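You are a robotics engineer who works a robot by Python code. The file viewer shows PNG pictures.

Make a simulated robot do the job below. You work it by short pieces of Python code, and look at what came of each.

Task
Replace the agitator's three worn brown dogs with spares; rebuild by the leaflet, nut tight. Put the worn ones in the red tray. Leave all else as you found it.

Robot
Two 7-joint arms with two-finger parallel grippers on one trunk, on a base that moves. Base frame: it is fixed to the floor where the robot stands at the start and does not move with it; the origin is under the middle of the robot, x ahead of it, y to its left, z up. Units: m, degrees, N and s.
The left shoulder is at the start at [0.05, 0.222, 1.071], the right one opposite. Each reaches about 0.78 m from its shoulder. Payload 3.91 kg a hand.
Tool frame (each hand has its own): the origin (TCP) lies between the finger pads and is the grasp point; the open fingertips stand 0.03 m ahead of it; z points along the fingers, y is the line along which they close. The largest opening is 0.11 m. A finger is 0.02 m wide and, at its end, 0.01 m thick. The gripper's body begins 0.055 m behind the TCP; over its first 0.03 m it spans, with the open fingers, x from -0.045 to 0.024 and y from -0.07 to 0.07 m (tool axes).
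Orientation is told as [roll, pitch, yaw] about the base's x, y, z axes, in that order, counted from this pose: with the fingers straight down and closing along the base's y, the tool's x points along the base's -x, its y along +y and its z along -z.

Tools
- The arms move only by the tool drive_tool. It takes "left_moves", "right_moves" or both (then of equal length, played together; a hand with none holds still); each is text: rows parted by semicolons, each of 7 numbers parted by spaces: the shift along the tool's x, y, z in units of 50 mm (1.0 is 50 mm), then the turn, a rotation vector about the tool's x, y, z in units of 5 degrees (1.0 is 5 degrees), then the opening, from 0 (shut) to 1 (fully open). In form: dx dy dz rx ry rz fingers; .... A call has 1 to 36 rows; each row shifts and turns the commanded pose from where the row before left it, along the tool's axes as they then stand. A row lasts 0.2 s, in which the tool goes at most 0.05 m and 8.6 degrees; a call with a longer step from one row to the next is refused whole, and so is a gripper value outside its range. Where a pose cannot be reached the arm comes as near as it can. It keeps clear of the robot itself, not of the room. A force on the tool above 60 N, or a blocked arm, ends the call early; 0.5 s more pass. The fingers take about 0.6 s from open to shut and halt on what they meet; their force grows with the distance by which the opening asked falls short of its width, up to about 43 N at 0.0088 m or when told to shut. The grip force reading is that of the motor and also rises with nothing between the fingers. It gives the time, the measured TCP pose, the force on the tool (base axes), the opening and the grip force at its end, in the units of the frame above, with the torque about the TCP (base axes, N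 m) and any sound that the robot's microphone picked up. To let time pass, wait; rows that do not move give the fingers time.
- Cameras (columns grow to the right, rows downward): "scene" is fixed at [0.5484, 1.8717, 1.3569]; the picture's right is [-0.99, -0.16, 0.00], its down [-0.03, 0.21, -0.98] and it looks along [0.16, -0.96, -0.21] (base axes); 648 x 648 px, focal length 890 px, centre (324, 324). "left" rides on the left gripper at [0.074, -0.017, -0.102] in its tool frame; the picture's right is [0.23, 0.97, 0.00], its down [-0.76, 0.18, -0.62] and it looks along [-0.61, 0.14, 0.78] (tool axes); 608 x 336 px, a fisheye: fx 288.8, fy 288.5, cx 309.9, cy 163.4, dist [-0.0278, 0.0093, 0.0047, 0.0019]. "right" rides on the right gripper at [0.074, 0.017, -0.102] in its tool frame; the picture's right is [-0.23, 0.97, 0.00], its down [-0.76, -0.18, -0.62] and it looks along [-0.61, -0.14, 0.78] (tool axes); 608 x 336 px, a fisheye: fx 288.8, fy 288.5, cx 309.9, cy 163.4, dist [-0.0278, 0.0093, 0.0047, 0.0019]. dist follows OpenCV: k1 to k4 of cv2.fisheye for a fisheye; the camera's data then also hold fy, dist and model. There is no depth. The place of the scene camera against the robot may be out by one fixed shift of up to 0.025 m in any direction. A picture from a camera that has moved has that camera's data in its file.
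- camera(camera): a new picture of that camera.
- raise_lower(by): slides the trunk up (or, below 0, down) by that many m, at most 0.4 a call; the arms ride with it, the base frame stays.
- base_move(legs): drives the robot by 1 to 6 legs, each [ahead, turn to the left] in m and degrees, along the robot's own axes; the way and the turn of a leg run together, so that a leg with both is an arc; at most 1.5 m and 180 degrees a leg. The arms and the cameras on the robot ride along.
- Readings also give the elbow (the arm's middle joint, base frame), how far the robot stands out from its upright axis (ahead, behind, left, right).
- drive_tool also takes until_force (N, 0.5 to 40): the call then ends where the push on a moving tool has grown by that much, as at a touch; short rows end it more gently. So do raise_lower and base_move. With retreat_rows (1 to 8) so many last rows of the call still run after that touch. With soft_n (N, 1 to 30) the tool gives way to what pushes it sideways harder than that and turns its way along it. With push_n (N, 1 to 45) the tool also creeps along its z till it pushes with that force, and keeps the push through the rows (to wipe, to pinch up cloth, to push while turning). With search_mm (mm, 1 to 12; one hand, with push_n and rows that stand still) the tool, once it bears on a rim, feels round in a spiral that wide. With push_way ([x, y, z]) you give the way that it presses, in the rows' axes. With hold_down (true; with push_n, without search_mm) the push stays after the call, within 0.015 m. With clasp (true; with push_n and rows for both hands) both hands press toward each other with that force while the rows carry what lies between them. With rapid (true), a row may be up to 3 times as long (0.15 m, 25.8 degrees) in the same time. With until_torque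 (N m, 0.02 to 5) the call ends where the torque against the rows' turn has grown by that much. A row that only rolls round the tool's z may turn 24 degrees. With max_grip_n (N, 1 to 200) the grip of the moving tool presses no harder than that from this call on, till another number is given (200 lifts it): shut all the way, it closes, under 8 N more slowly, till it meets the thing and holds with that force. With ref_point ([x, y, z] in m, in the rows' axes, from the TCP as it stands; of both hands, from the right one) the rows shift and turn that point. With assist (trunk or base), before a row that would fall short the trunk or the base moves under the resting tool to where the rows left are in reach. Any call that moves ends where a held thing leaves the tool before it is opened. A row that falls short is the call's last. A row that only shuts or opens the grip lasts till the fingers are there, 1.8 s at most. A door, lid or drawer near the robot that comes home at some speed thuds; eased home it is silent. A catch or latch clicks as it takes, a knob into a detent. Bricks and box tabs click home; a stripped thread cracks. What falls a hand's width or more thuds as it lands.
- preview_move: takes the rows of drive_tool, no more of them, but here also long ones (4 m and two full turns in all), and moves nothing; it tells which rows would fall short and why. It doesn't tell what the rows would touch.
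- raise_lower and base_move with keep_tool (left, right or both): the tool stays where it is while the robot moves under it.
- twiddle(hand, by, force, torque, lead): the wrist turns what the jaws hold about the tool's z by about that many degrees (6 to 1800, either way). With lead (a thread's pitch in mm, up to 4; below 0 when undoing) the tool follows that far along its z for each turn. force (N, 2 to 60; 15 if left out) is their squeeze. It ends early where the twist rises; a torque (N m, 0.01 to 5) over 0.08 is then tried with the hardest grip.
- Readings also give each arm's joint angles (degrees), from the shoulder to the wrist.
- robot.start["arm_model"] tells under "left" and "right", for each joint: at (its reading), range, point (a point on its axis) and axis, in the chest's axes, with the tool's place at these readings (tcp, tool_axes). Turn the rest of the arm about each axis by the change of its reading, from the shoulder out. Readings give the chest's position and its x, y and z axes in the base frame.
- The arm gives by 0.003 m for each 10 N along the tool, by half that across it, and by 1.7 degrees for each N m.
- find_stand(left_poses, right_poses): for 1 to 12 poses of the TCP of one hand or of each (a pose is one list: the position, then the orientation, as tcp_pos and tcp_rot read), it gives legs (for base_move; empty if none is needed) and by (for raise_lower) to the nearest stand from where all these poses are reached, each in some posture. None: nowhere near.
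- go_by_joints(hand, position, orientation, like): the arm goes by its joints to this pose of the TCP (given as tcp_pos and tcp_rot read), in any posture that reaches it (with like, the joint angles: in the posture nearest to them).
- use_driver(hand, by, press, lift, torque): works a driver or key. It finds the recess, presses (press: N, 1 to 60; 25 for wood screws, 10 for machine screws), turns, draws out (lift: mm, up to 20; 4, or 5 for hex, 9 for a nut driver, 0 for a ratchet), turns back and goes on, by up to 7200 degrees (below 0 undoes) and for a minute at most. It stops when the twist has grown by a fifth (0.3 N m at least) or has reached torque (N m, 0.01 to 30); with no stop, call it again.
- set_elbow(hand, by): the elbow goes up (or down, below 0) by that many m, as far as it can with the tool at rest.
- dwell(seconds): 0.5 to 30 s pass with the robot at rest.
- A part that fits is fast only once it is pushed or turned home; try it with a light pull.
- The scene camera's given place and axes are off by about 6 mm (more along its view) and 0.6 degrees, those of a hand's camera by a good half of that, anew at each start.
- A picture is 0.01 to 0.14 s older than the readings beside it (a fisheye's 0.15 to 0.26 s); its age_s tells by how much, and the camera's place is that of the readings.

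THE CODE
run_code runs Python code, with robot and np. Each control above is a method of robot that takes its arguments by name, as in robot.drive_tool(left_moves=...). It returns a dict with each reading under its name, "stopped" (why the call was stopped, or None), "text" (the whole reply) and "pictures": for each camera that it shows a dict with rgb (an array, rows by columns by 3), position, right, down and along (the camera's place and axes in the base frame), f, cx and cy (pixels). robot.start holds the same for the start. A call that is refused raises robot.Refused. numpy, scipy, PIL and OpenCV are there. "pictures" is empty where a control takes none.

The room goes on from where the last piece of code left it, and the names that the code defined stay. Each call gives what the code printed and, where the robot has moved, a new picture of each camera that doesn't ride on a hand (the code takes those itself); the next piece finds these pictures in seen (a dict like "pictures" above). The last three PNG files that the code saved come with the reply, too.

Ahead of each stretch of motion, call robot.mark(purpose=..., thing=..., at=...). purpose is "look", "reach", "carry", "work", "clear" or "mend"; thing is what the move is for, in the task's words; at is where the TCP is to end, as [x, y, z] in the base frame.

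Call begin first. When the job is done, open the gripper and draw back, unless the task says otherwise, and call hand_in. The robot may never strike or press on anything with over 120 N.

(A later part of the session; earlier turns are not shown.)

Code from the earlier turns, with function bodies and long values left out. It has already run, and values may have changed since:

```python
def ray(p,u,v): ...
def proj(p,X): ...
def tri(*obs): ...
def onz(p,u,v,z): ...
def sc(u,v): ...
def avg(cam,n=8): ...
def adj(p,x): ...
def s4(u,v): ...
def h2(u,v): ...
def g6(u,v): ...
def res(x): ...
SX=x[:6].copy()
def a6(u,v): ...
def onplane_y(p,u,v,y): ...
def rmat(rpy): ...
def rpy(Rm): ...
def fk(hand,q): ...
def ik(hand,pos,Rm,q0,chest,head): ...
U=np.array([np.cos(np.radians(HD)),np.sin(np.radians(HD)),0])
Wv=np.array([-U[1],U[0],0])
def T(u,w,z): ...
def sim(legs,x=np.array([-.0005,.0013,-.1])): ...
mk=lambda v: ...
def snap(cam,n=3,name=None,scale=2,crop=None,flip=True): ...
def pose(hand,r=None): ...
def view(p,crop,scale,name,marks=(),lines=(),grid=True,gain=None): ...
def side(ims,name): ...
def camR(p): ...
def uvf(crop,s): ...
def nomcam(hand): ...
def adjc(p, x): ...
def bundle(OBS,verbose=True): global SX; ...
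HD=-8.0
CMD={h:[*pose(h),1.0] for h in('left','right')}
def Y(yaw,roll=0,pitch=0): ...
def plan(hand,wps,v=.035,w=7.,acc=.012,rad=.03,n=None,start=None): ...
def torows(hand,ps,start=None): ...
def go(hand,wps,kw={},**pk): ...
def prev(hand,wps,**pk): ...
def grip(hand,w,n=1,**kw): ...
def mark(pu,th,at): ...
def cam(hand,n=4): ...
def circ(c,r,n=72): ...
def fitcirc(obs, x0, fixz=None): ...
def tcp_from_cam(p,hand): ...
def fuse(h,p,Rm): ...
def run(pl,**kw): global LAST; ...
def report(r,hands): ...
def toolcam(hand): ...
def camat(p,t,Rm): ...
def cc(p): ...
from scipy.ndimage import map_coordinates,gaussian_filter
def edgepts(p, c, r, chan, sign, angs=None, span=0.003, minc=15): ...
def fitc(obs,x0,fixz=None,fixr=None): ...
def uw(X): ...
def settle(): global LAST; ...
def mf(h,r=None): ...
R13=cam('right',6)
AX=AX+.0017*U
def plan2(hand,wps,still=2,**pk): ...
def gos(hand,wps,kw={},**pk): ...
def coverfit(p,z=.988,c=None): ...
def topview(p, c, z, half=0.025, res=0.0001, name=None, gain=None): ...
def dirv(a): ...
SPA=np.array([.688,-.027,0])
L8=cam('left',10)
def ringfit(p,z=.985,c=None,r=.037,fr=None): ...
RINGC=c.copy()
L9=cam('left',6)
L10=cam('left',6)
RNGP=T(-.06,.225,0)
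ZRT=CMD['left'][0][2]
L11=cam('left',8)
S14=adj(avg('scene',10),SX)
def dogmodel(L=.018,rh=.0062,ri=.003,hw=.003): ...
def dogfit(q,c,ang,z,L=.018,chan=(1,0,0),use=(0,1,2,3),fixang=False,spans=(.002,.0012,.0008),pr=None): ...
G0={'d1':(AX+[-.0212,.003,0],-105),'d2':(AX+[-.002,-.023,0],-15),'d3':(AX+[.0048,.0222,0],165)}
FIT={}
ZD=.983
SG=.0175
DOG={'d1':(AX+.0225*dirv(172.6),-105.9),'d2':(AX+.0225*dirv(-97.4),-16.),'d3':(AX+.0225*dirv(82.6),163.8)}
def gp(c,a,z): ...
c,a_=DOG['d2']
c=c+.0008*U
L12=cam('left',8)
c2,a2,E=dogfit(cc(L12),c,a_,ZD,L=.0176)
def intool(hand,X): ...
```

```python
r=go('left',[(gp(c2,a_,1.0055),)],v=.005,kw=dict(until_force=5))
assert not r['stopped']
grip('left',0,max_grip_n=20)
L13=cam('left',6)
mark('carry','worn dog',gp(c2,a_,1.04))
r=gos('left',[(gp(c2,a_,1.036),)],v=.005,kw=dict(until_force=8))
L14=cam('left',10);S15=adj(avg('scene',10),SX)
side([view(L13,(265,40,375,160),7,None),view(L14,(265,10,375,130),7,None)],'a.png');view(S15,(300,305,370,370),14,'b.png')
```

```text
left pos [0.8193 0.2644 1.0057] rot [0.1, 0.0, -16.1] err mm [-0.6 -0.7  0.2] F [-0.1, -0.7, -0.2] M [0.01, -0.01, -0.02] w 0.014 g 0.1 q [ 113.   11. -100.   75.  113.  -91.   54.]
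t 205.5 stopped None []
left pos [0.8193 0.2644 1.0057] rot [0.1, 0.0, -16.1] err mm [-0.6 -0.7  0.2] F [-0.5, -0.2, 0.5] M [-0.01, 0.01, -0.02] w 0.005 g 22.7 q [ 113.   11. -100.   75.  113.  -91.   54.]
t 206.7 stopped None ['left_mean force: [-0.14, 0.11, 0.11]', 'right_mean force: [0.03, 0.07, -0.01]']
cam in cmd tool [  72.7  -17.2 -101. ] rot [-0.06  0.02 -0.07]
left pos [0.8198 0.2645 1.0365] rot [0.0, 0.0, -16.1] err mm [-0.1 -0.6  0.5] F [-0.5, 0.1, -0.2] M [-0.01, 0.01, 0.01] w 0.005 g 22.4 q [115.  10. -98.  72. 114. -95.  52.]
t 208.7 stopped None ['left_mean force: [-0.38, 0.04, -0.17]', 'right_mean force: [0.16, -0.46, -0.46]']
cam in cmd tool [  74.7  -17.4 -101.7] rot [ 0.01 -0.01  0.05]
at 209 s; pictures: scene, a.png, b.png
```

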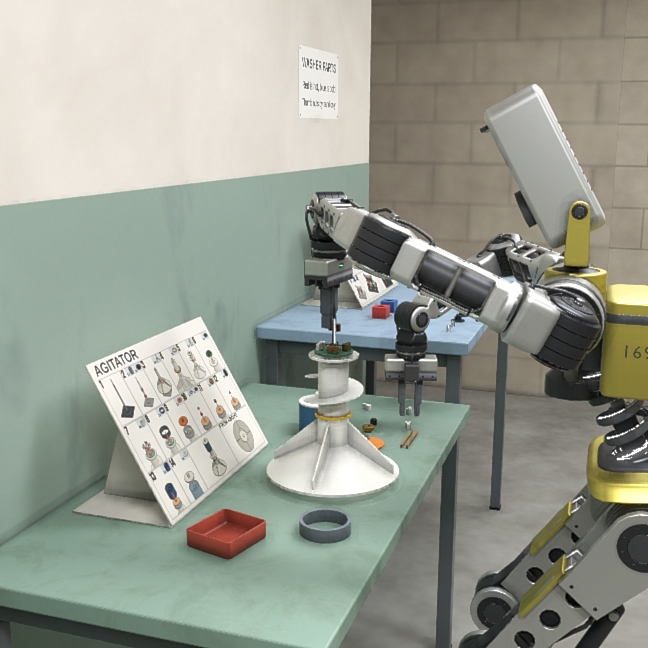

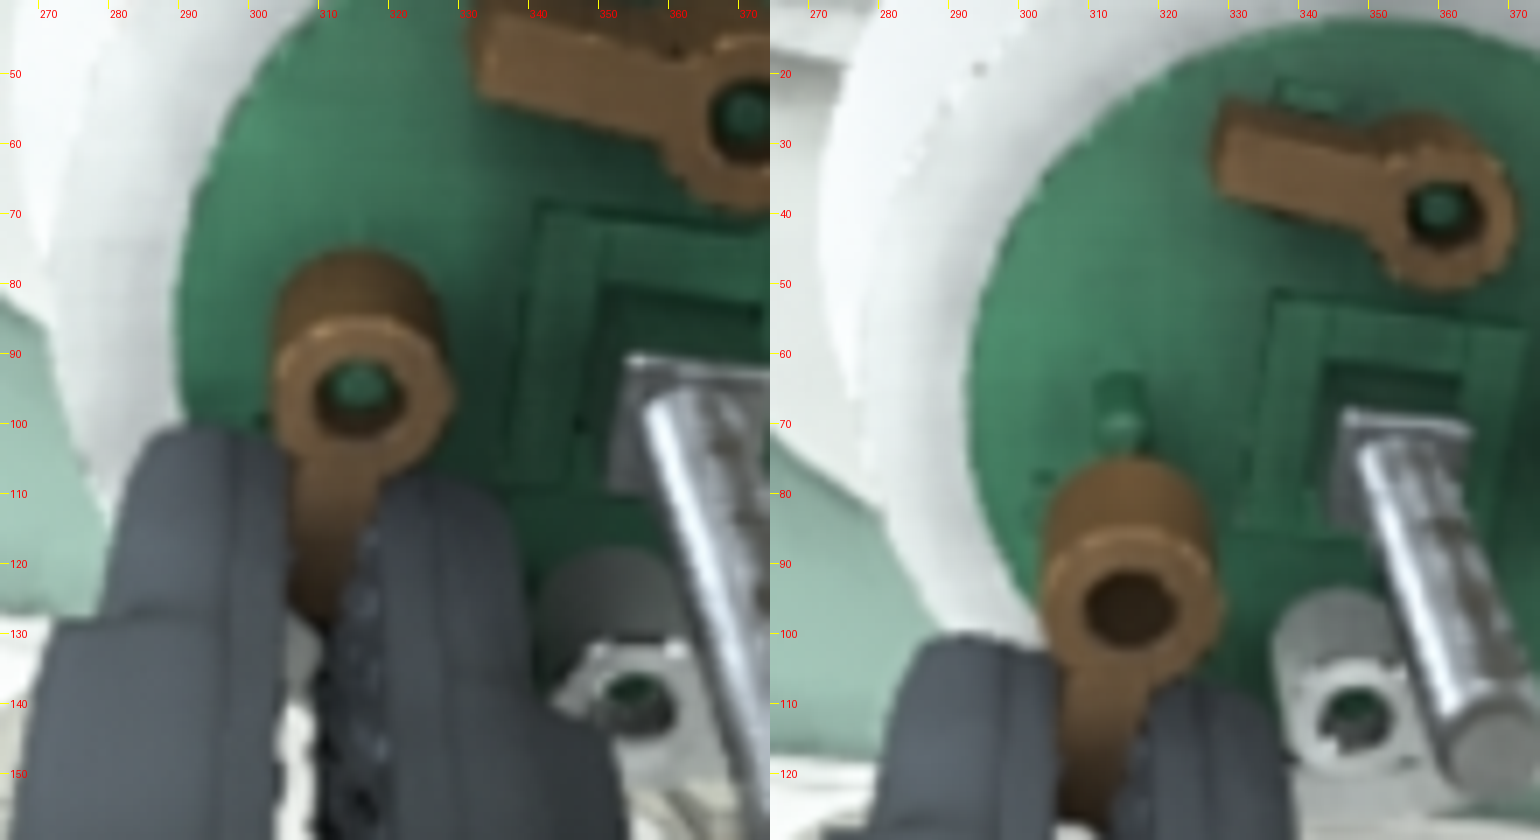

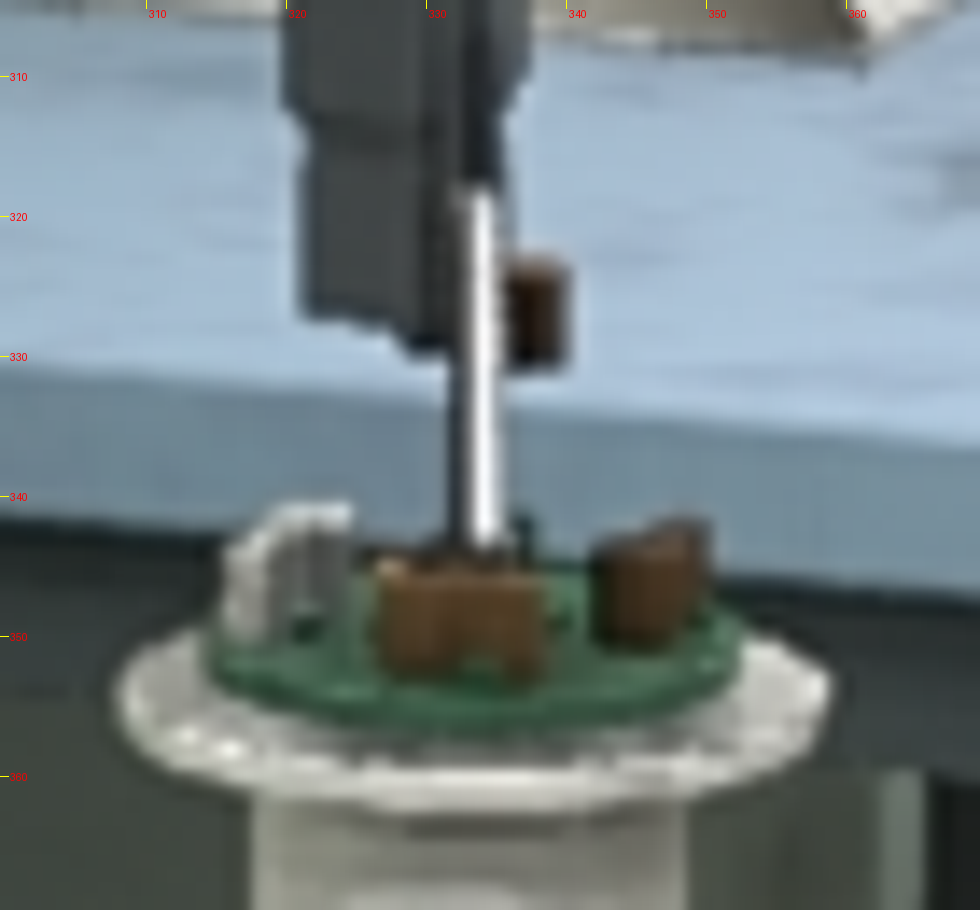

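```python
d=uvf((0,0),2.5)
cs=[onz(cc(L8),*d(*uv),.748) for uv in[(1162,222),(1248,302),(1177,383),(1089,307)]]
cs2=[onz(cc(R13),*d(*uv),.748) for uv in[(1226,55),(1333,93),(1302,205),(1198,188)]]
print(np.array(cs),np.array(cs2),np.mean(cs,0),np.mean(cs2,0))
TR=(np.mean(cs,0)+np.mean(cs2,0))/2*[1,1,0];print(uw(TR))
e1=cs[1]-cs[0]+cs[2]-cs[3];e2=cs[3]-cs[0]+cs[2]-cs[1];print(np.linalg.norm(e1)/2,np.linalg.norm(e2)/2,np.degrees(np.arctan2(e1[1],e1[0])),np.degrees(np.arctan2(e2[1],e2[0])))
```

```text
[[0.8619 0.5474 0.748 ]
 [0.907  0.6464 0.748 ]
 [0.984  0.6134 0.748 ]
 [0.9313 0.5144 0.748 ]] [[0.8664 0.559  0.748 ]
 [0.9059 0.6467 0.748 ]
 [0.9842 0.6158 0.748 ]
 [0.9509 0.527  0.748 ]] [0.9211 0.5804 0.748 ] [0.9269 0.5871 0.748 ]
[ 74.   306.03   0.  ]
0.110413821669742 0.08025106263316083 63.7327844329784 -24.23266605025461
at 209 s; pictures: none, as the robot has not moved
```

```python
TR=np.array([.922,.582,0])
def slot(k,yaw): return TR+k*.025*dirv(64)+.004*dirv(yaw)
tp=slot(1,-25)
mark('carry','worn dog',tp+[0,0,.758])
p_=CMD['left'][0]
gos('left',[(p_*[1,1,0]+[0,0,1.10],),(T(.05,.26,1.05),Y(-22)),(tp+[0,0,.88],Y(-25)),(tp+[0,0,.795],)],v=.045,rad=.02)
L15=cam('left',4);q=cc(L15)
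rim=np.array([TR+a*.055*dirv(64)+b*.04*dirv(-26)+[0,0,.748] for a,b in[(-1,-1),(1,-1),(1,1),(-1,1),(-1,-1)]])
view(L15,(0,0,608,336),2.5,'c.png',marks=proj(q,rim))
```

```text
left pos [0.9365 0.6027 0.7949] rot [-0.2, 0.1, -24.9] err mm [-0.1 -0.1 -0.1] F [0.1, 0.0, 0.7] M [-0.04, 0.0, -0.03] w 0.005 g 22.2 q [  89.   45. -107.   61.   98.  -74.   -2.]
t 212.8 stopped None ['left_mean force: [0.53, -0.57, -0.41]', 'right_mean force: [0.01, -0.41, 0.09]']
cam in cmd tool [  73.1  -18.2 -102.7] rot [ 0.19  0.11 -0.15]
at 213 s; pictures: scene, c.png
```

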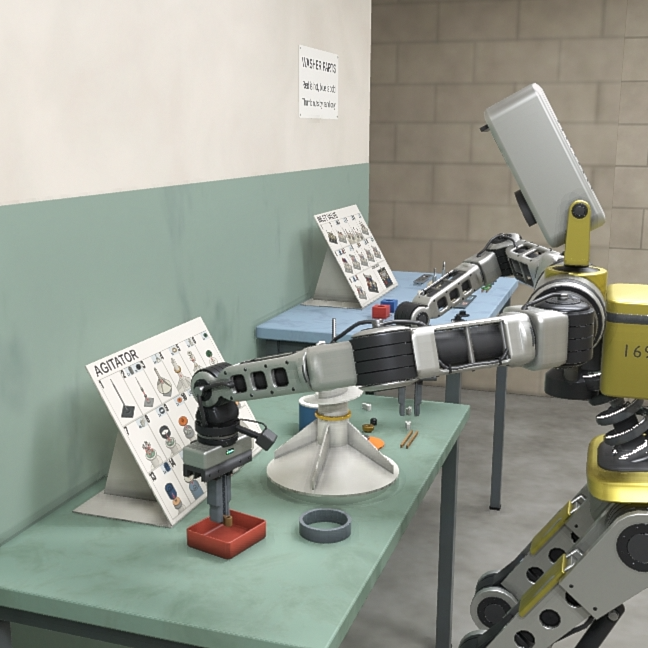

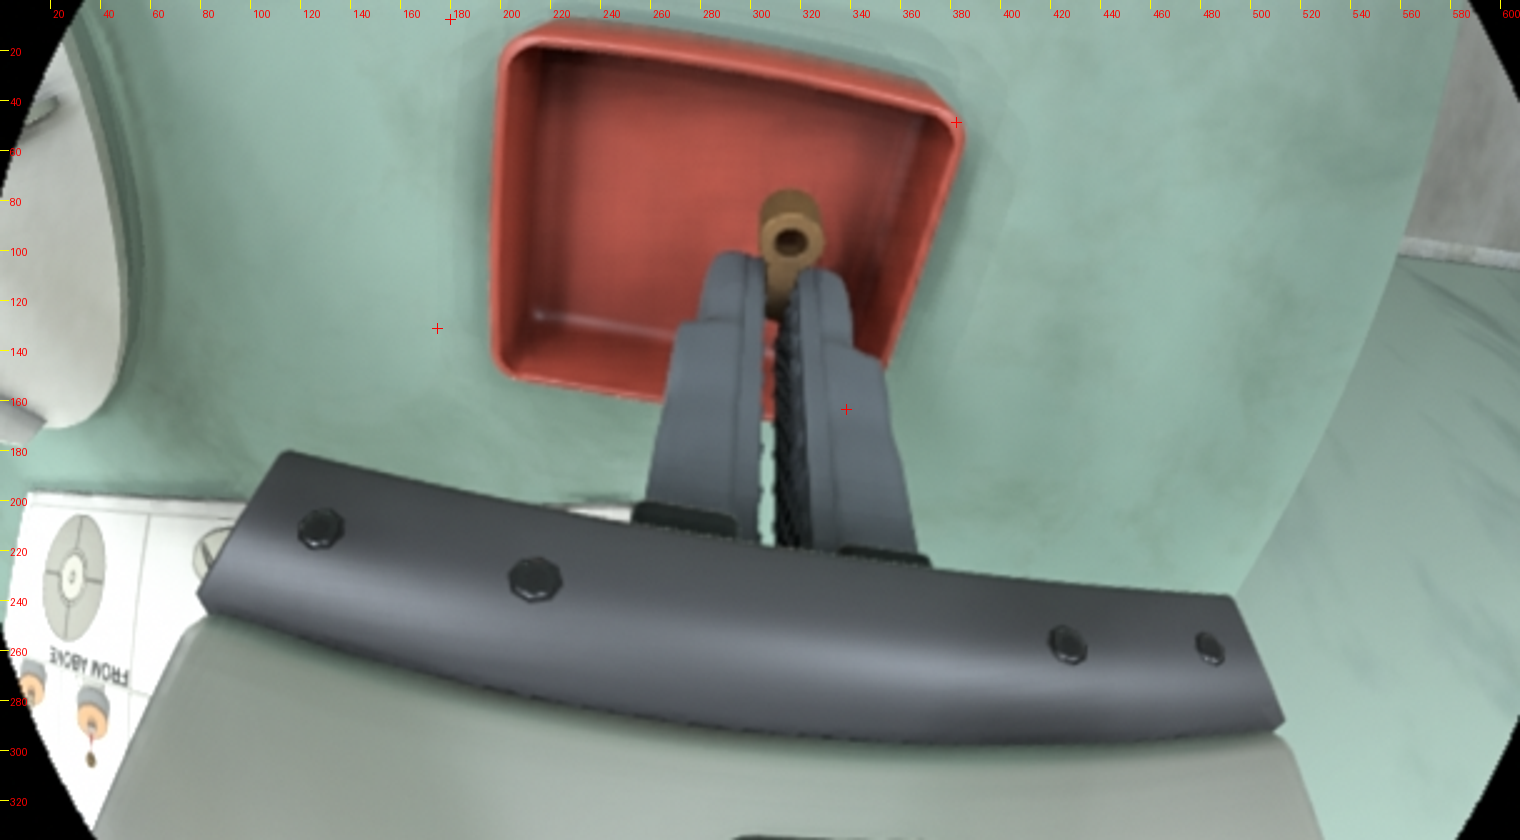

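```python
TR=TR+.006*dirv(64)+.007*dirv(-26);tp=slot(1,-25)
go('left',[(tp+[0,0,.768],)],v=.015)
r=go('left',[(tp+[0,0,.75],)],v=.003,kw=dict(until_force=2.5));ZTR=CMD['left'][0][2]
mark('clear','worn dog',tp+[0,0,.82])
grip('left',.014)
c,a_=DOG['d3'];c=c+.0008*U;ya=a_-180
mark('reach','worn dog',gp(c,a_,1.0055))
gos('left',[(tp+[0,0,.86],),(T(.04,.24,1.05),Y(-20)),(gp(c,a_,1.10)+.05*Wv,Y(ya),.014),(gp(c,a_,1.095),),(gp(c,a_,1.028),)],v=.045,rad=.025)
L16=cam('left',8)
c1,a1,E1=dogfit(cc(L16),DOG['d1'][0]+.0008*U,DOG['d1'][1],ZD,L=.0176)
c2,a2,E=dogfit(cc(L16),c,a_,ZD,L=.0176)
print(intool('left',c2))
view(L16,(220,50,360,190),7,'a.png',marks=E+E1)
```

```text
left pos [0.9458 0.6048 0.7691] rot [-0.2, 0.1, -24.8] err mm [ 0.3 -0.3  1.1] F [0.5, -0.1, -0.1] M [-0.02, -0.01, 0.0] w 0.005 g 22.7 q [  85.   42. -106.   54.   99.  -72.   -5.]
t 213.9 stopped None []
left pos [0.9469 0.6038 0.7596] rot [-0.2, 0.1, -24.9] err mm [ 1.4 -1.3  0. ] F [0.0, 0.2, 1.0] M [0.0, -0.03, -0.04] w 0.005 g 22.2 q [  84.   41. -106.   53.   98.  -71.   -6.]
t 215.4 stopped stopped in row 5 (left hand): the force on the tool changed by as much as was asked; the commanded pose now lies on the row's line, as far along as the tool got []
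left pos [0.9457 0.6043 0.7593] rot [-0.2, 0.1, -24.8] err mm [ 0.2 -0.8 -0.3] F [-0.2, -0.3, 0.7] M [-0.03, -0.01, -0.02] w 0.0138 g 0.1 q [  84.   41. -106.   53.   98.  -71.   -6.]
t 216.0 stopped None ['left_mean force: [-0.3, -0.18, -0.01]', 'right_mean force: [0.06, 0.11, 0.04]']
left pos [0.7922 0.3202 1.0273] rot [-0.2, 0.0, -16.1] err mm [ 0.3  0.9 -0.7] F [0.6, 0.1, -0.3] M [-0.02, 0.0, 0.05] w 0.0138 g 0.2 q [115.  23. -96.  89. 113. -94.  57.]
t 219.9 stopped None ['left_mean force: [0.34, -0.32, -0.04]', 'right_mean force: [0.16, -0.15, 0.33]']
cam in cmd tool [  72.6  -15.1 -100.5] rot [-0.02 -0.04 -0.12]
dog [0.7835 0.2945 0.983 ] [-21.62  -0.95 983.  ] ang -106.6 size [ 0.03 -0.15 -0.03  0.01] res 0.12 59
dog [0.8095 0.314  0.983 ] [  1.18  22.13 983.  ] ang 165.9 size [-0.12 -0.02  0.39  0.  ] res 0.13 43
[-18.39  -0.25  45.  ]
at 220 s; pictures: scene, a.png
```

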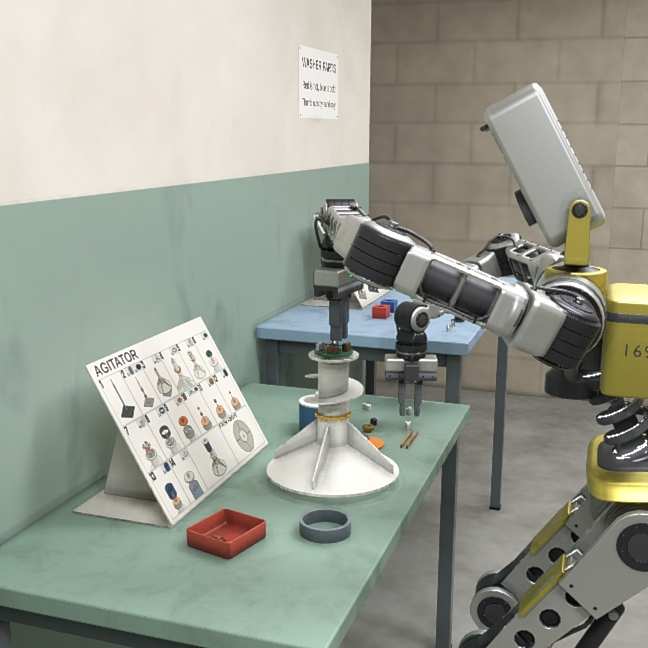

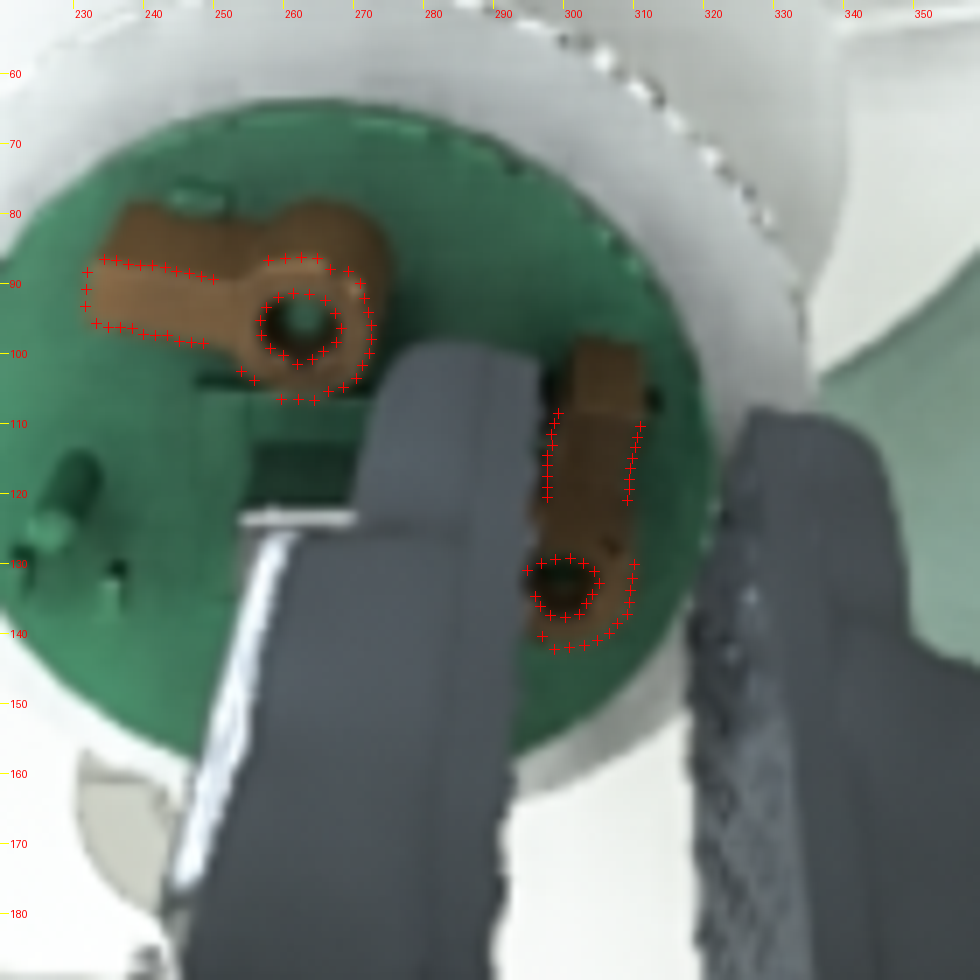

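```python
c2=c2-.0003*Wv
r=go('left',[(gp(c2,a_,1.0055),)],v=.005,kw=dict(until_force=5))
assert not r['stopped']
grip('left',0,max_grip_n=20)
mark('carry','worn dog',gp(c2,a_,1.03))
r=gos('left',[(gp(c2,a_,1.03),)],v=.005,kw=dict(until_force=8))
L17=cam('left',6);S16=adj(avg('scene',8),SX)
side([view(L17,(220,50,360,190),6,None),view(S16,(300,305,370,370),12,None)],'a.png')
```

```text
left pos [0.7922 0.3192 1.0052] rot [-0.3, 0.0, -16.1] err mm [-0.4  0.7 -0.3] F [1.2, 1.2, 0.5] M [0.01, -0.02, -0.03] w 0.0138 g 0.1 q [114.  23. -98.  91. 112. -91.  58.]
t 221.4 stopped None []
left pos [0.7922 0.3193 1.0051] rot [-0.3, 0.0, -16.1] err mm [-0.4  0.8 -0.4] F [0.0, -0.1, -0.1] M [-0.02, -0.01, 0.03] w 0.0049 g 22.4 q [114.  23. -98.  91. 112. -91.  58.]
t 222.7 stopped None ['left_mean force: [-0.06, 0.07, 0.01]', 'right_mean force: [0.09, 0.25, 0.05]']
left pos [0.7935 0.3186 1.0301] rot [-0.3, 0.0, -16.1] err mm [0.9 0.1 0.1] F [1.0, 0.3, 0.9] M [0.02, 0.0, 0.0] w 0.0049 g 22.6 q [116.  22. -96.  88. 113. -94.  57.]
t 224.3 stopped None ['left_mean force: [-0.07, -0.05, 0.19]', 'right_mean force: [-0.19, 0.16, 0.61]']
cam in cmd tool [  72.8  -15.2 -102. ] rot [-0.05 -0.02 -0.31]
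at 224 s; pictures: scene, a.png
```

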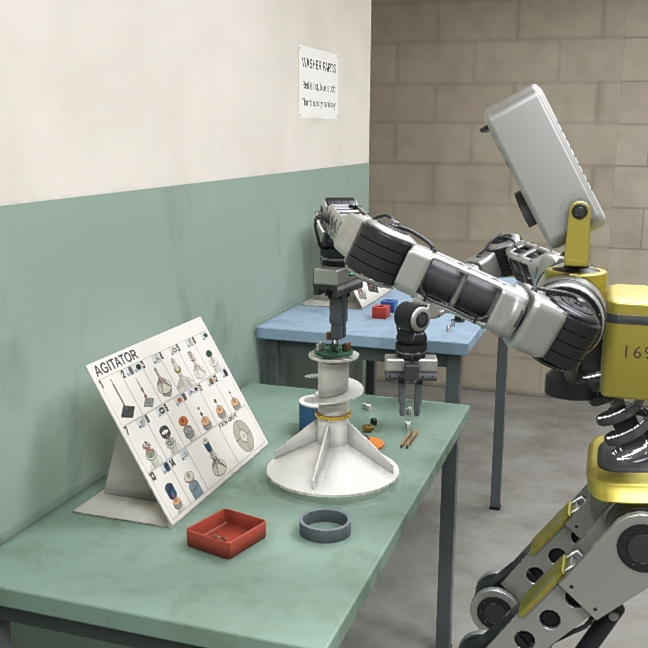

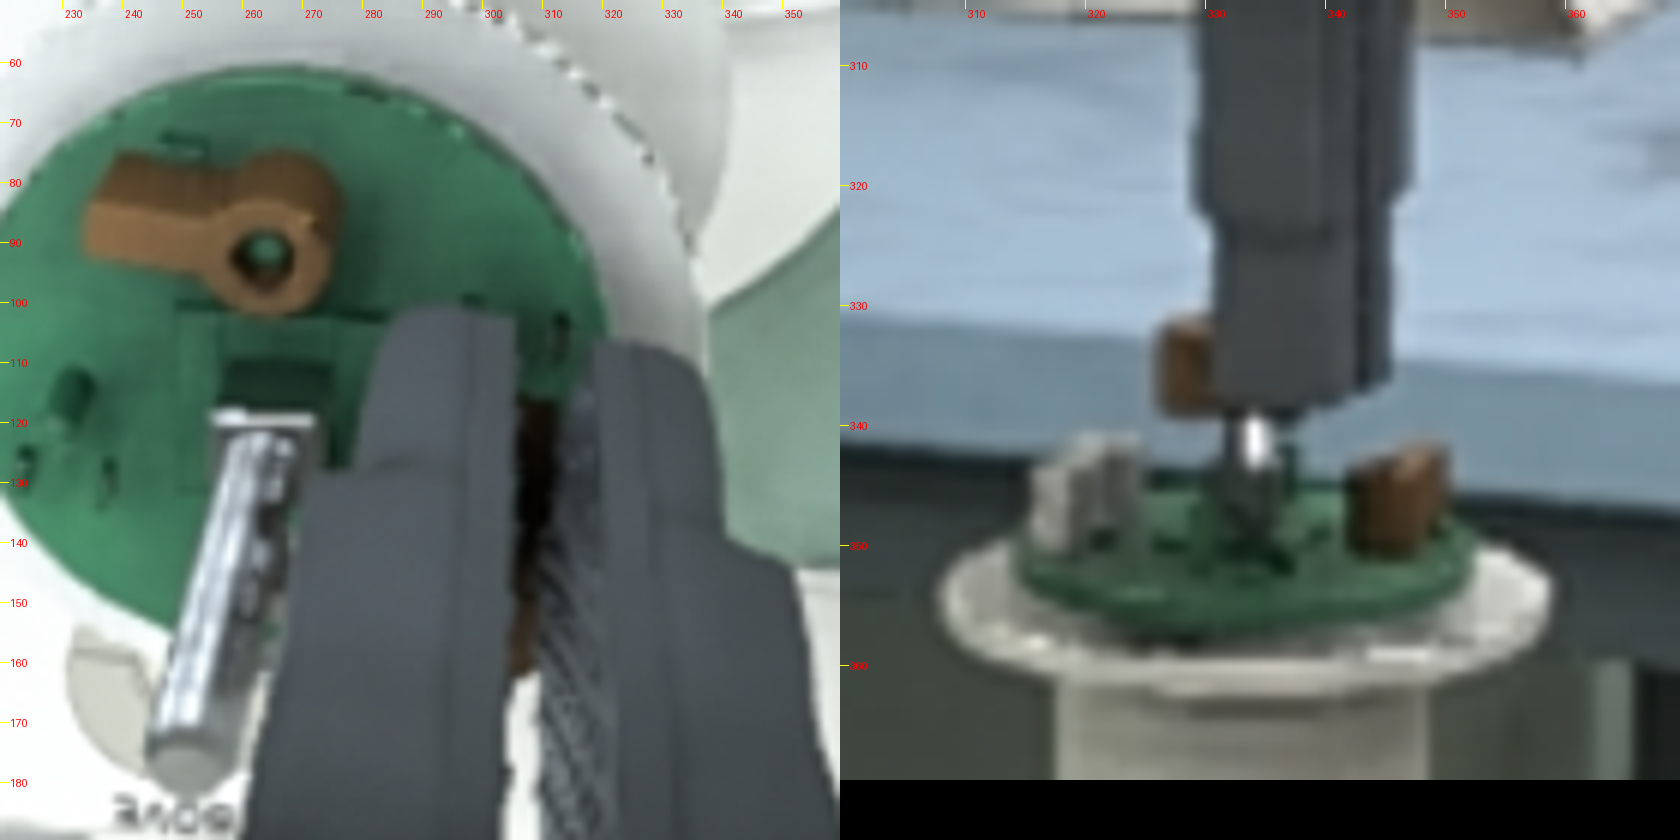

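```python
tp=TR-.005*dirv(-25)-.001*dirv(64)
mark('carry','worn dog',tp+[0,0,.759])
p_=CMD['left'][0]
go('left',[(p_*[1,1,0]+[0,0,1.09]+.004*Wv,),(T(.05,.26,1.04),Y(-22)),(tp+[0,0,.88],Y(-25)),(tp+[0,0,.768],)],v=.045,rad=.02)
r=go('left',[(tp+[0,0,.75],)],v=.003,kw=dict(until_force=2.5))
mark('clear','worn dog',tp+[0,0,.82])
grip('left',.014)
L18=cam('left',2)
c,a_=DOG['d1'];c=c+.0008*U
mark('reach','worn dog',gp(c,a_,1.0055))
gos('left',[(tp+[0,0,.85],),(T(.02,.22,1.05),Y(-65)),(gp(c,a_,1.10)+.05*Wv,Y(-100),.014),(gp(c,a_,1.10),Y(a_)),(gp(c,a_,1.024),)],v=.045,w=8,rad=.02)
L19=cam('left',8)
c2,a2,E=dogfit(cc(L19),c,a_,ZD,L=.0176)
print(intool('left',c2))
view(L19,(240,10,420,160),6,'a.png',marks=E);view(L18,(0,0,608,336),2,'c.png')
```

```text
left pos [0.9262 0.5859 0.768 ] rot [0.2, 0.1, -24.8] err mm [0.2 0.4 0. ] F [0.7, 0.2, 0.4] M [0.0, -0.02, 0.01] w 0.0049 g 22.0 q [  85.   45. -106.   64.   95.  -71.    2.]
t 228.1 stopped None []
left pos [0.9257 0.5859 0.7577] rot [0.2, 0.2, -24.7] err mm [-0.3  0.4  0. ] F [-0.4, 0.6, 0.0] M [0.0, 0.01, 0.03] w 0.0049 g 22.3 q [  84.   44. -105.   63.   95.  -70.    2.]
t 229.5 stopped stopped in row 5 (left hand): the force on the tool changed by as much as was asked; the commanded pose now lies on the row's line, as far along as the tool got []
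left pos [0.9257 0.5859 0.7577] rot [0.2, 0.2, -24.7] err mm [-0.3  0.4  0. ] F [-0.5, 0.0, -0.4] M [-0.03, -0.02, -0.03] w 0.0141 g 0.0 q [  84.   44. -105.   63.   95.  -70.    2.]
t 230.1 stopped None ['left_mean force: [0.11, -0.05, 0.31]', 'right_mean force: [0.05, 0.09, -0.5]']
cam in cmd tool [  73.1  -16.3 -103.5] rot [ 0.11  0.37 -0.14]
left pos [0.7795 0.2788 1.0236] rot [-0.1, 0.0, -105.8] err mm [ 0.8  0.6 -0.4] F [0.3, 0.2, 0.8] M [-0.02, -0.04, 0.01] w 0.0141 g 0.1 q [112.  16. -92.  86. 110. -95. -28.]
t 234.2 stopped None ['left_mean force: [-0.36, -0.24, -0.26]', 'right_mean force: [-0.23, -0.35, 0.12]']
cam in cmd tool [  73.8  -15.4 -102.6] rot [ 0.03  0.03 -0.08]
dog [0.7832 0.2963 0.983 ] [-22.16   0.7  983.  ] ang -106.8 size [-0.14  0.16 -0.48  0.  ] res 0.12 51
[18.6  -0.61 41.  ]
at 234 s; pictures: scene, a.png, c.png
```

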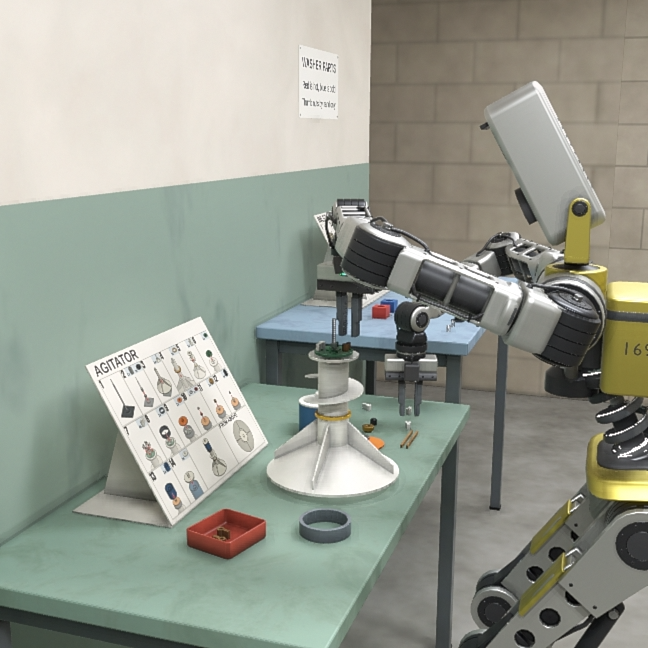

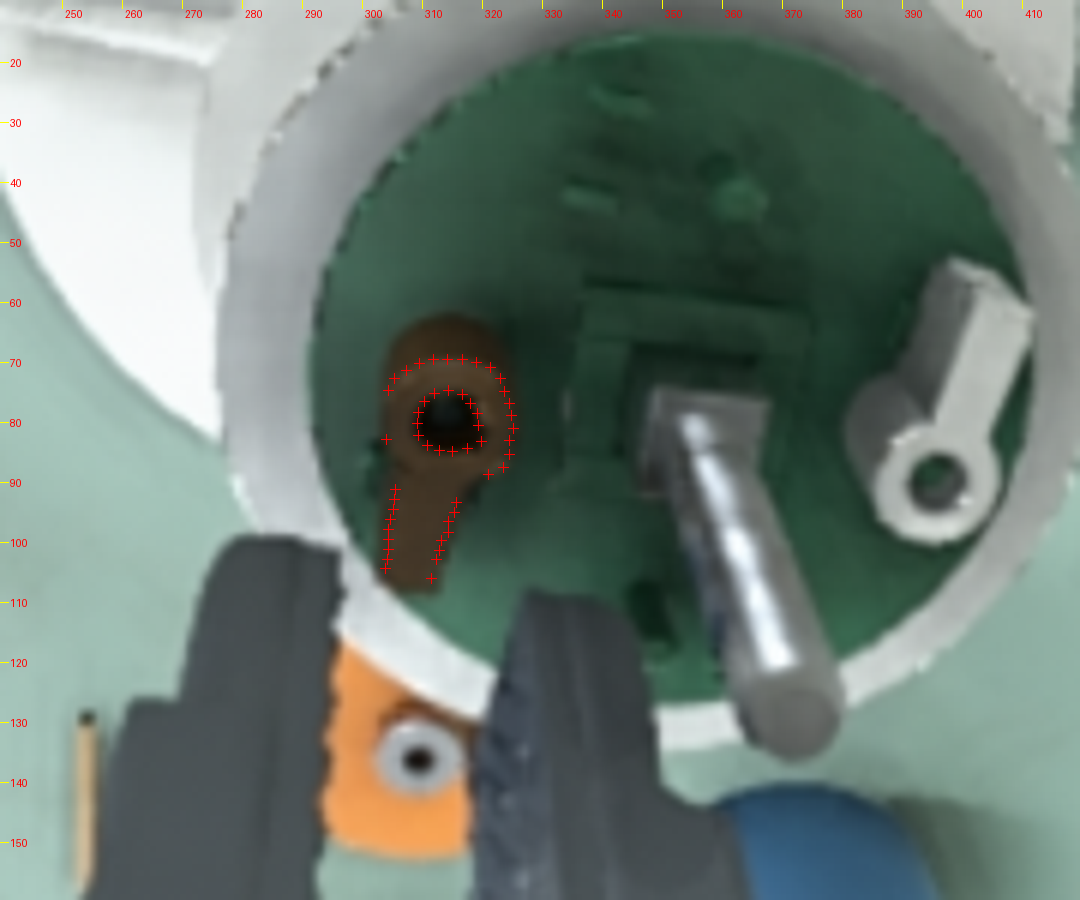

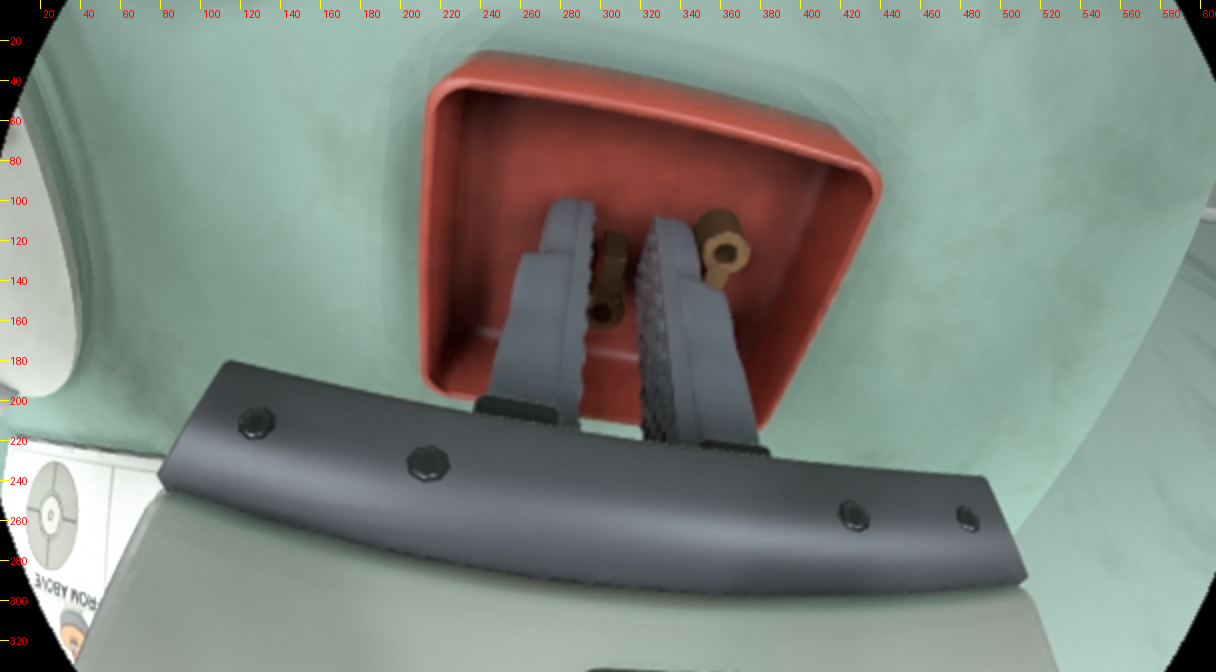

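```python
r=go('left',[(gp(c2,a_,1.0055),)],v=.005,kw=dict(until_force=5))
assert not r['stopped']
grip('left',0,max_grip_n=20)
mark('carry','worn dog',gp(c2,a_,1.04))
r=gos('left',[(gp(c2,a_,1.036),)],v=.005,kw=dict(until_force=8))
L20=cam('left',10);RA=cam('right',10)
view(L20,(270,0,420,130),7,'a.png')
ZS=.7325
cA,aA,E=dogfit(cc(RA),SPA,98,ZS,L=.018,chan=(.5,0,.5),spans=(.004,.002,.001,.0008));print(intool('right',cA))
side([view(RA,(270,40,330,110),12,None),view(RA,(270,40,330,110),12,None,marks=E)],'b.png')
```

```text
left pos [0.7786 0.2803 1.0064] rot [0.0, 0.0, -105.8] err mm [0.2 0.9 0.9] F [-0.2, -1.2, -0.1] M [-0.01, 0.0, 0.02] w 0.0141 g 0.0 q [111.  17. -94.  88. 110. -93. -27.]
t 235.4 stopped None []
left pos [0.7787 0.2803 1.0062] rot [0.0, 0.0, -105.8] err mm [0.3 0.9 0.7] F [0.2, 0.0, -0.3] M [0.01, 0.01, -0.01] w 0.0049 g 22.9 q [111.  17. -94.  88. 110. -93. -27.]
t 236.6 stopped None ['left_mean force: [-0.1, -0.35, 0.41]', 'right_mean force: [-0.12, -0.03, 0.21]']
left pos [0.7797 0.2803 1.0373] rot [0.0, 0.0, -105.8] err mm [1.3 0.9 1.3] F [0.5, -0.2, -0.2] M [-0.03, 0.01, 0.0] w 0.0049 g 22.8 q [113.  16. -92.  85. 112. -96. -28.]
t 238.6 stopped None ['left_mean force: [0.41, 0.07, -0.35]', 'right_mean force: [-0.12, -0.22, -0.01]']
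cam in cmd tool [  74.9  -16.8 -101.6] rot [ 0.1   0.02 -0.04]
cam in cmd tool [  75.    18.6 -101. ] rot [ 0.25 -0.24  0.23]
dog [ 0.6895 -0.025   0.7325] [ -66.74 -331.    732.5 ] ang 97.7 size [-0.14 -0.19 -0.01  0.19] res 0.08 58
[15.28 -1.79 52.5 ]
at 239 s; pictures: scene, a.png, b.png
```

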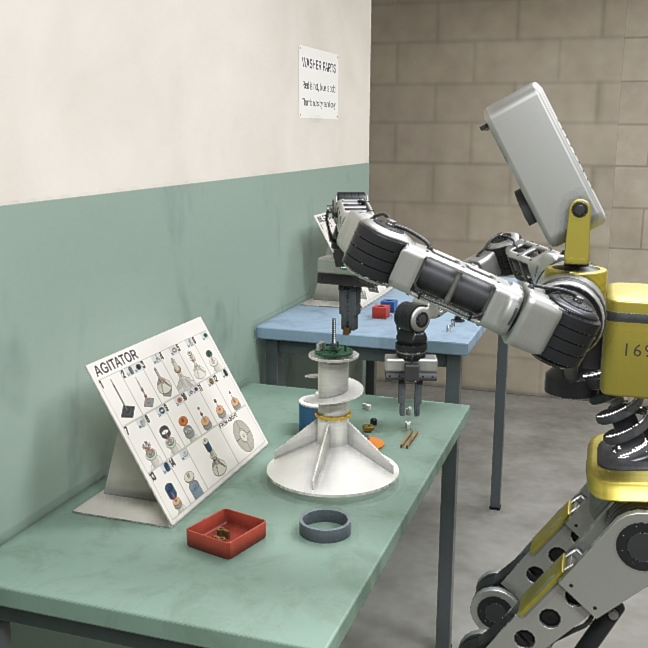

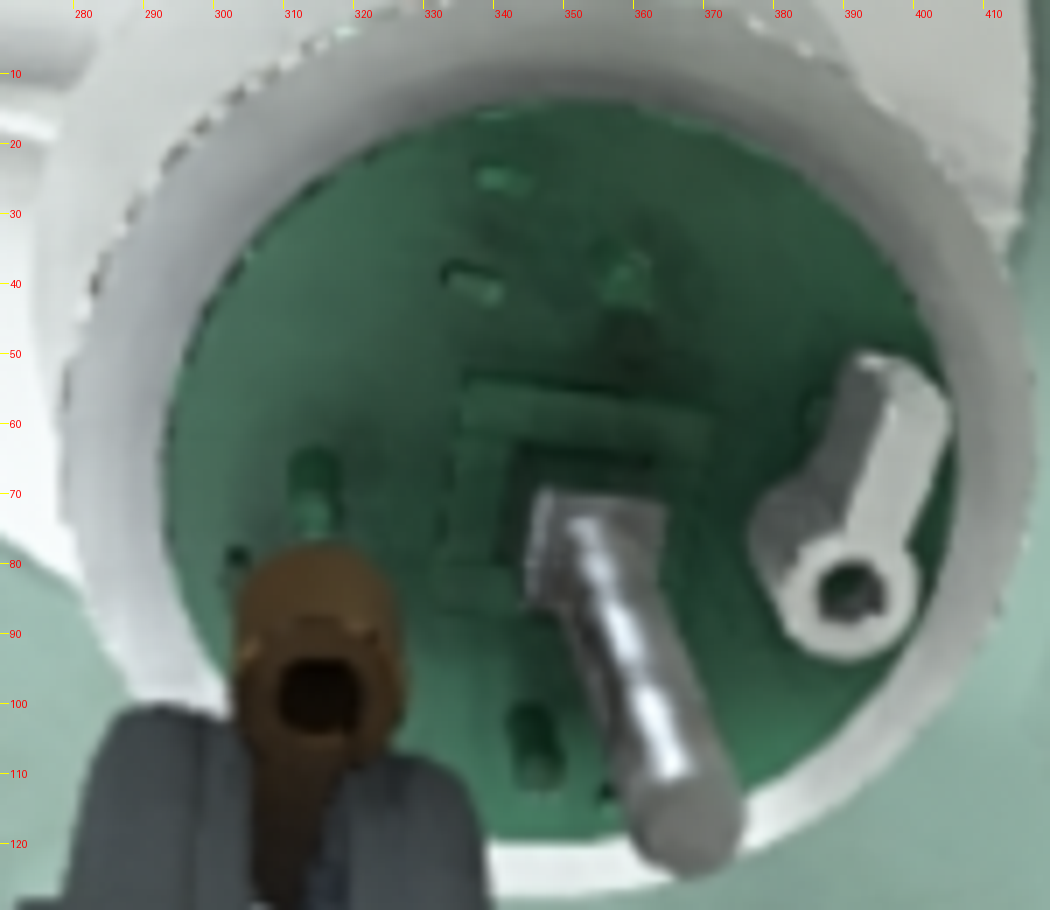

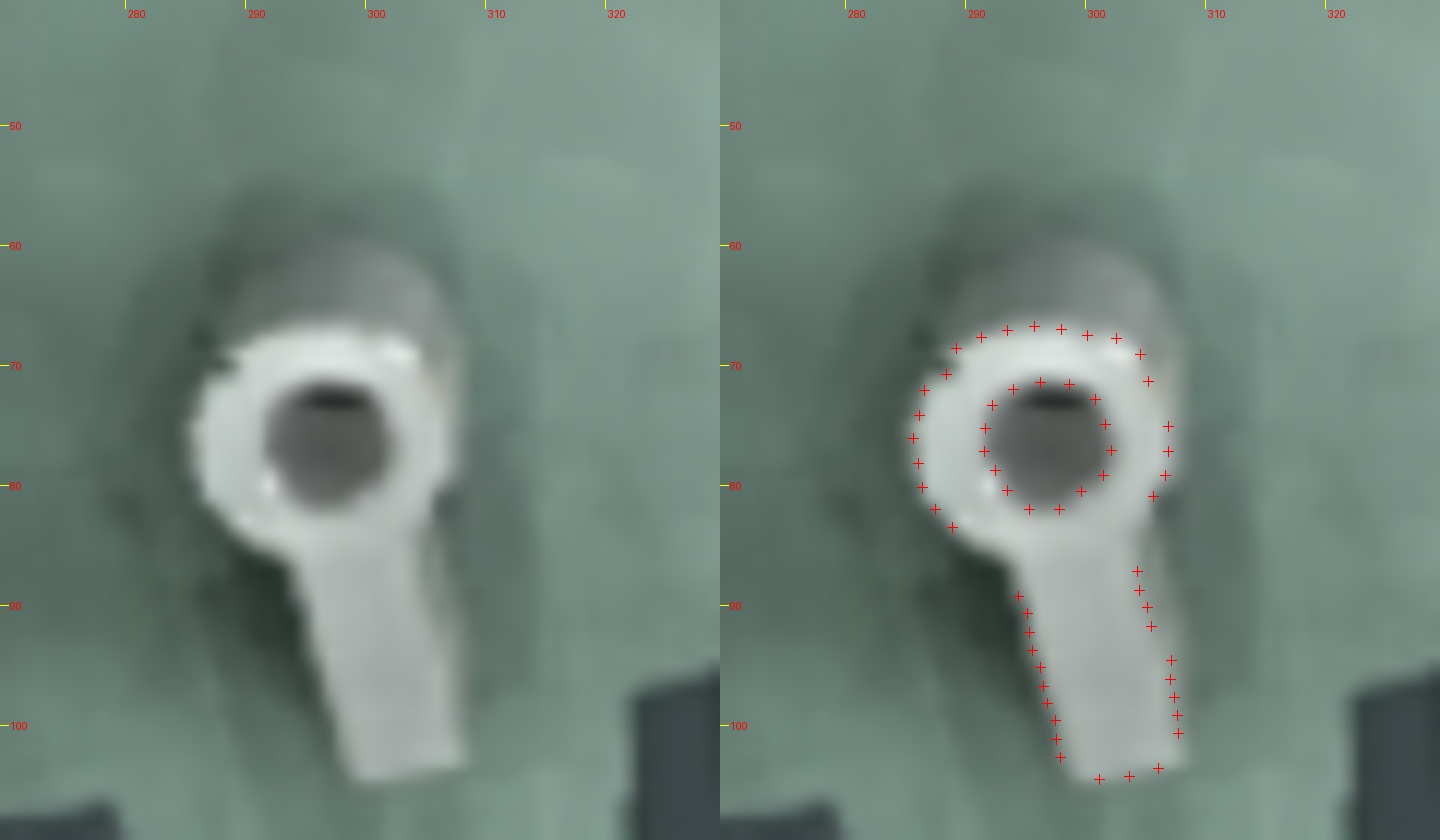

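```python
tp=TR-.026*dirv(64)+.002*dirv(-25)
mark('carry','worn dog',tp+[0,0,.759])
p_=CMD['left'][0]
go('left',[(p_*[1,1,0]+[0,0,1.095]-.004*U,),(T(.03,.24,1.05),Y(-55)),(tp+[0,0,.88],Y(-25)),(tp+[0,0,.768],)],v=.045,w=8,rad=.02)
r=go('left',[(tp+[0,0,.75],)],v=.003,kw=dict(until_force=2.5))
mark('clear','worn dog',tp+[0,0,.82])
grip('left',.014)
mark('reach','grey ring',RNGP+[0,0,.82])
gos('left',[(tp+[0,0,.835],),(RNGP+[0,0,.83],Y(HD),.104),(RNGP+[0,0,.805],)],v=.04,rad=.03)
L21=cam('left',6);view(L21,(0,0,608,336),2.5,'c.png');ringfit(L21,z=ZRT-.015,c=RNGP+[0,0,ZRT-.015])
mark('reach','spare dog',gp(cA,aA,.7545))
gos('right',[(gp(cA,aA,.770),Y(aA),.014),(gp(cA,aA,.7545),)],v=.012,rad=.005)
RA2=cam('right',8);cA2,aA2,E=dogfit(cc(RA2),cA,aA,ZS,L=.018,chan=(.5,0,.5));print(intool('right',cA2))
S17=adj(avg('scene',8),SX)
side([view(RA2,(260,60,350,150),9,None,marks=E),view(S17,(385,395,435,445),14,None)],'a.png')
```

```text
left pos [0.9214 0.5598 0.7692] rot [0.1, 0.2, -25.3] err mm [ 0.1 -0.3  1.2] F [-0.3, -0.2, 0.0] M [-0.02, 0.0, -0.01] w 0.0049 g 22.5 q [  87.   42. -109.   66.   96.  -70.    6.]
t 242.7 stopped None []
left pos [0.9209 0.5615 0.7598] rot [0.1, 0.3, -25.3] err mm [-0.4  1.4  0. ] F [0.8, -0.1, 1.0] M [0.0, -0.02, -0.01] w 0.0049 g 22.6 q [  85.   42. -109.   66.   96.  -69.    5.]
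t 244.2 stopped stopped in row 5 (left hand): the force on the tool changed by as much as was asked; the commanded pose now lies on the row's line, as far along as the tool got []
left pos [0.9208 0.5615 0.7597] rot [0.0, 0.3, -24.9] err mm [-0.5  1.4 -0.1] F [-0.3, 0.0, -0.1] M [0.0, 0.01, 0.01] w 0.0141 g 0.1 q [  85.   42. -109.   66.   96.  -69.    6.]
t 244.8 stopped None ['left_mean force: [-0.09, -0.18, -0.05]', 'right_mean force: [0.17, -0.15, 0.13]']
left pos [0.7791 0.5247 0.8059] rot [0.2, 0.2, -8.2] err mm [-0.2  1.   0.9] F [-0.2, -0.6, 0.3] M [0.0, 0.02, 0.03] w 0.1039 g 0.0 q [  94.   60. -110.  112.   86.  -74.   51.]
t 247.3 stopped None ['left_mean force: [0.25, -0.32, 0.06]', 'right_mean force: [0.18, -0.53, -0.05]']
cam in cmd tool [  73.2  -16.7 -102.6] rot [0.22 0.03 0.09]
ring fixz [-58.47 224.21 741.6 ] 0.03723592584016646 0.14 73
right pos [ 0.6867 -0.0108  0.7542] rot [0.0, 0.0, 97.4] err mm [-0.5 -3.1 -0.3] F [0.8, -0.9, -0.9] M [0.0, -0.01, 0.01] w 0.0136 g 0.1 q [  96.   59. -124.  113.   81.  -62.  -50.]
t 248.6 stopped None ['left_mean force: [0.01, -0.29, -0.12]', 'right_mean force: [-0.29, 0.35, 0.05]']
cam in cmd tool [  75.3   19.2 -100.5] rot [ 0.15 -0.29  0.24]
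dog [ 0.689  -0.0251  0.7325] [ -67.21 -331.14  732.5 ] ang 98.0 size [0.01 0.02 0.1  0.19] res 0.10 58
[17.5   0.49 22.  ]
at 249 s; pictures: scene, c.png, a.png
```

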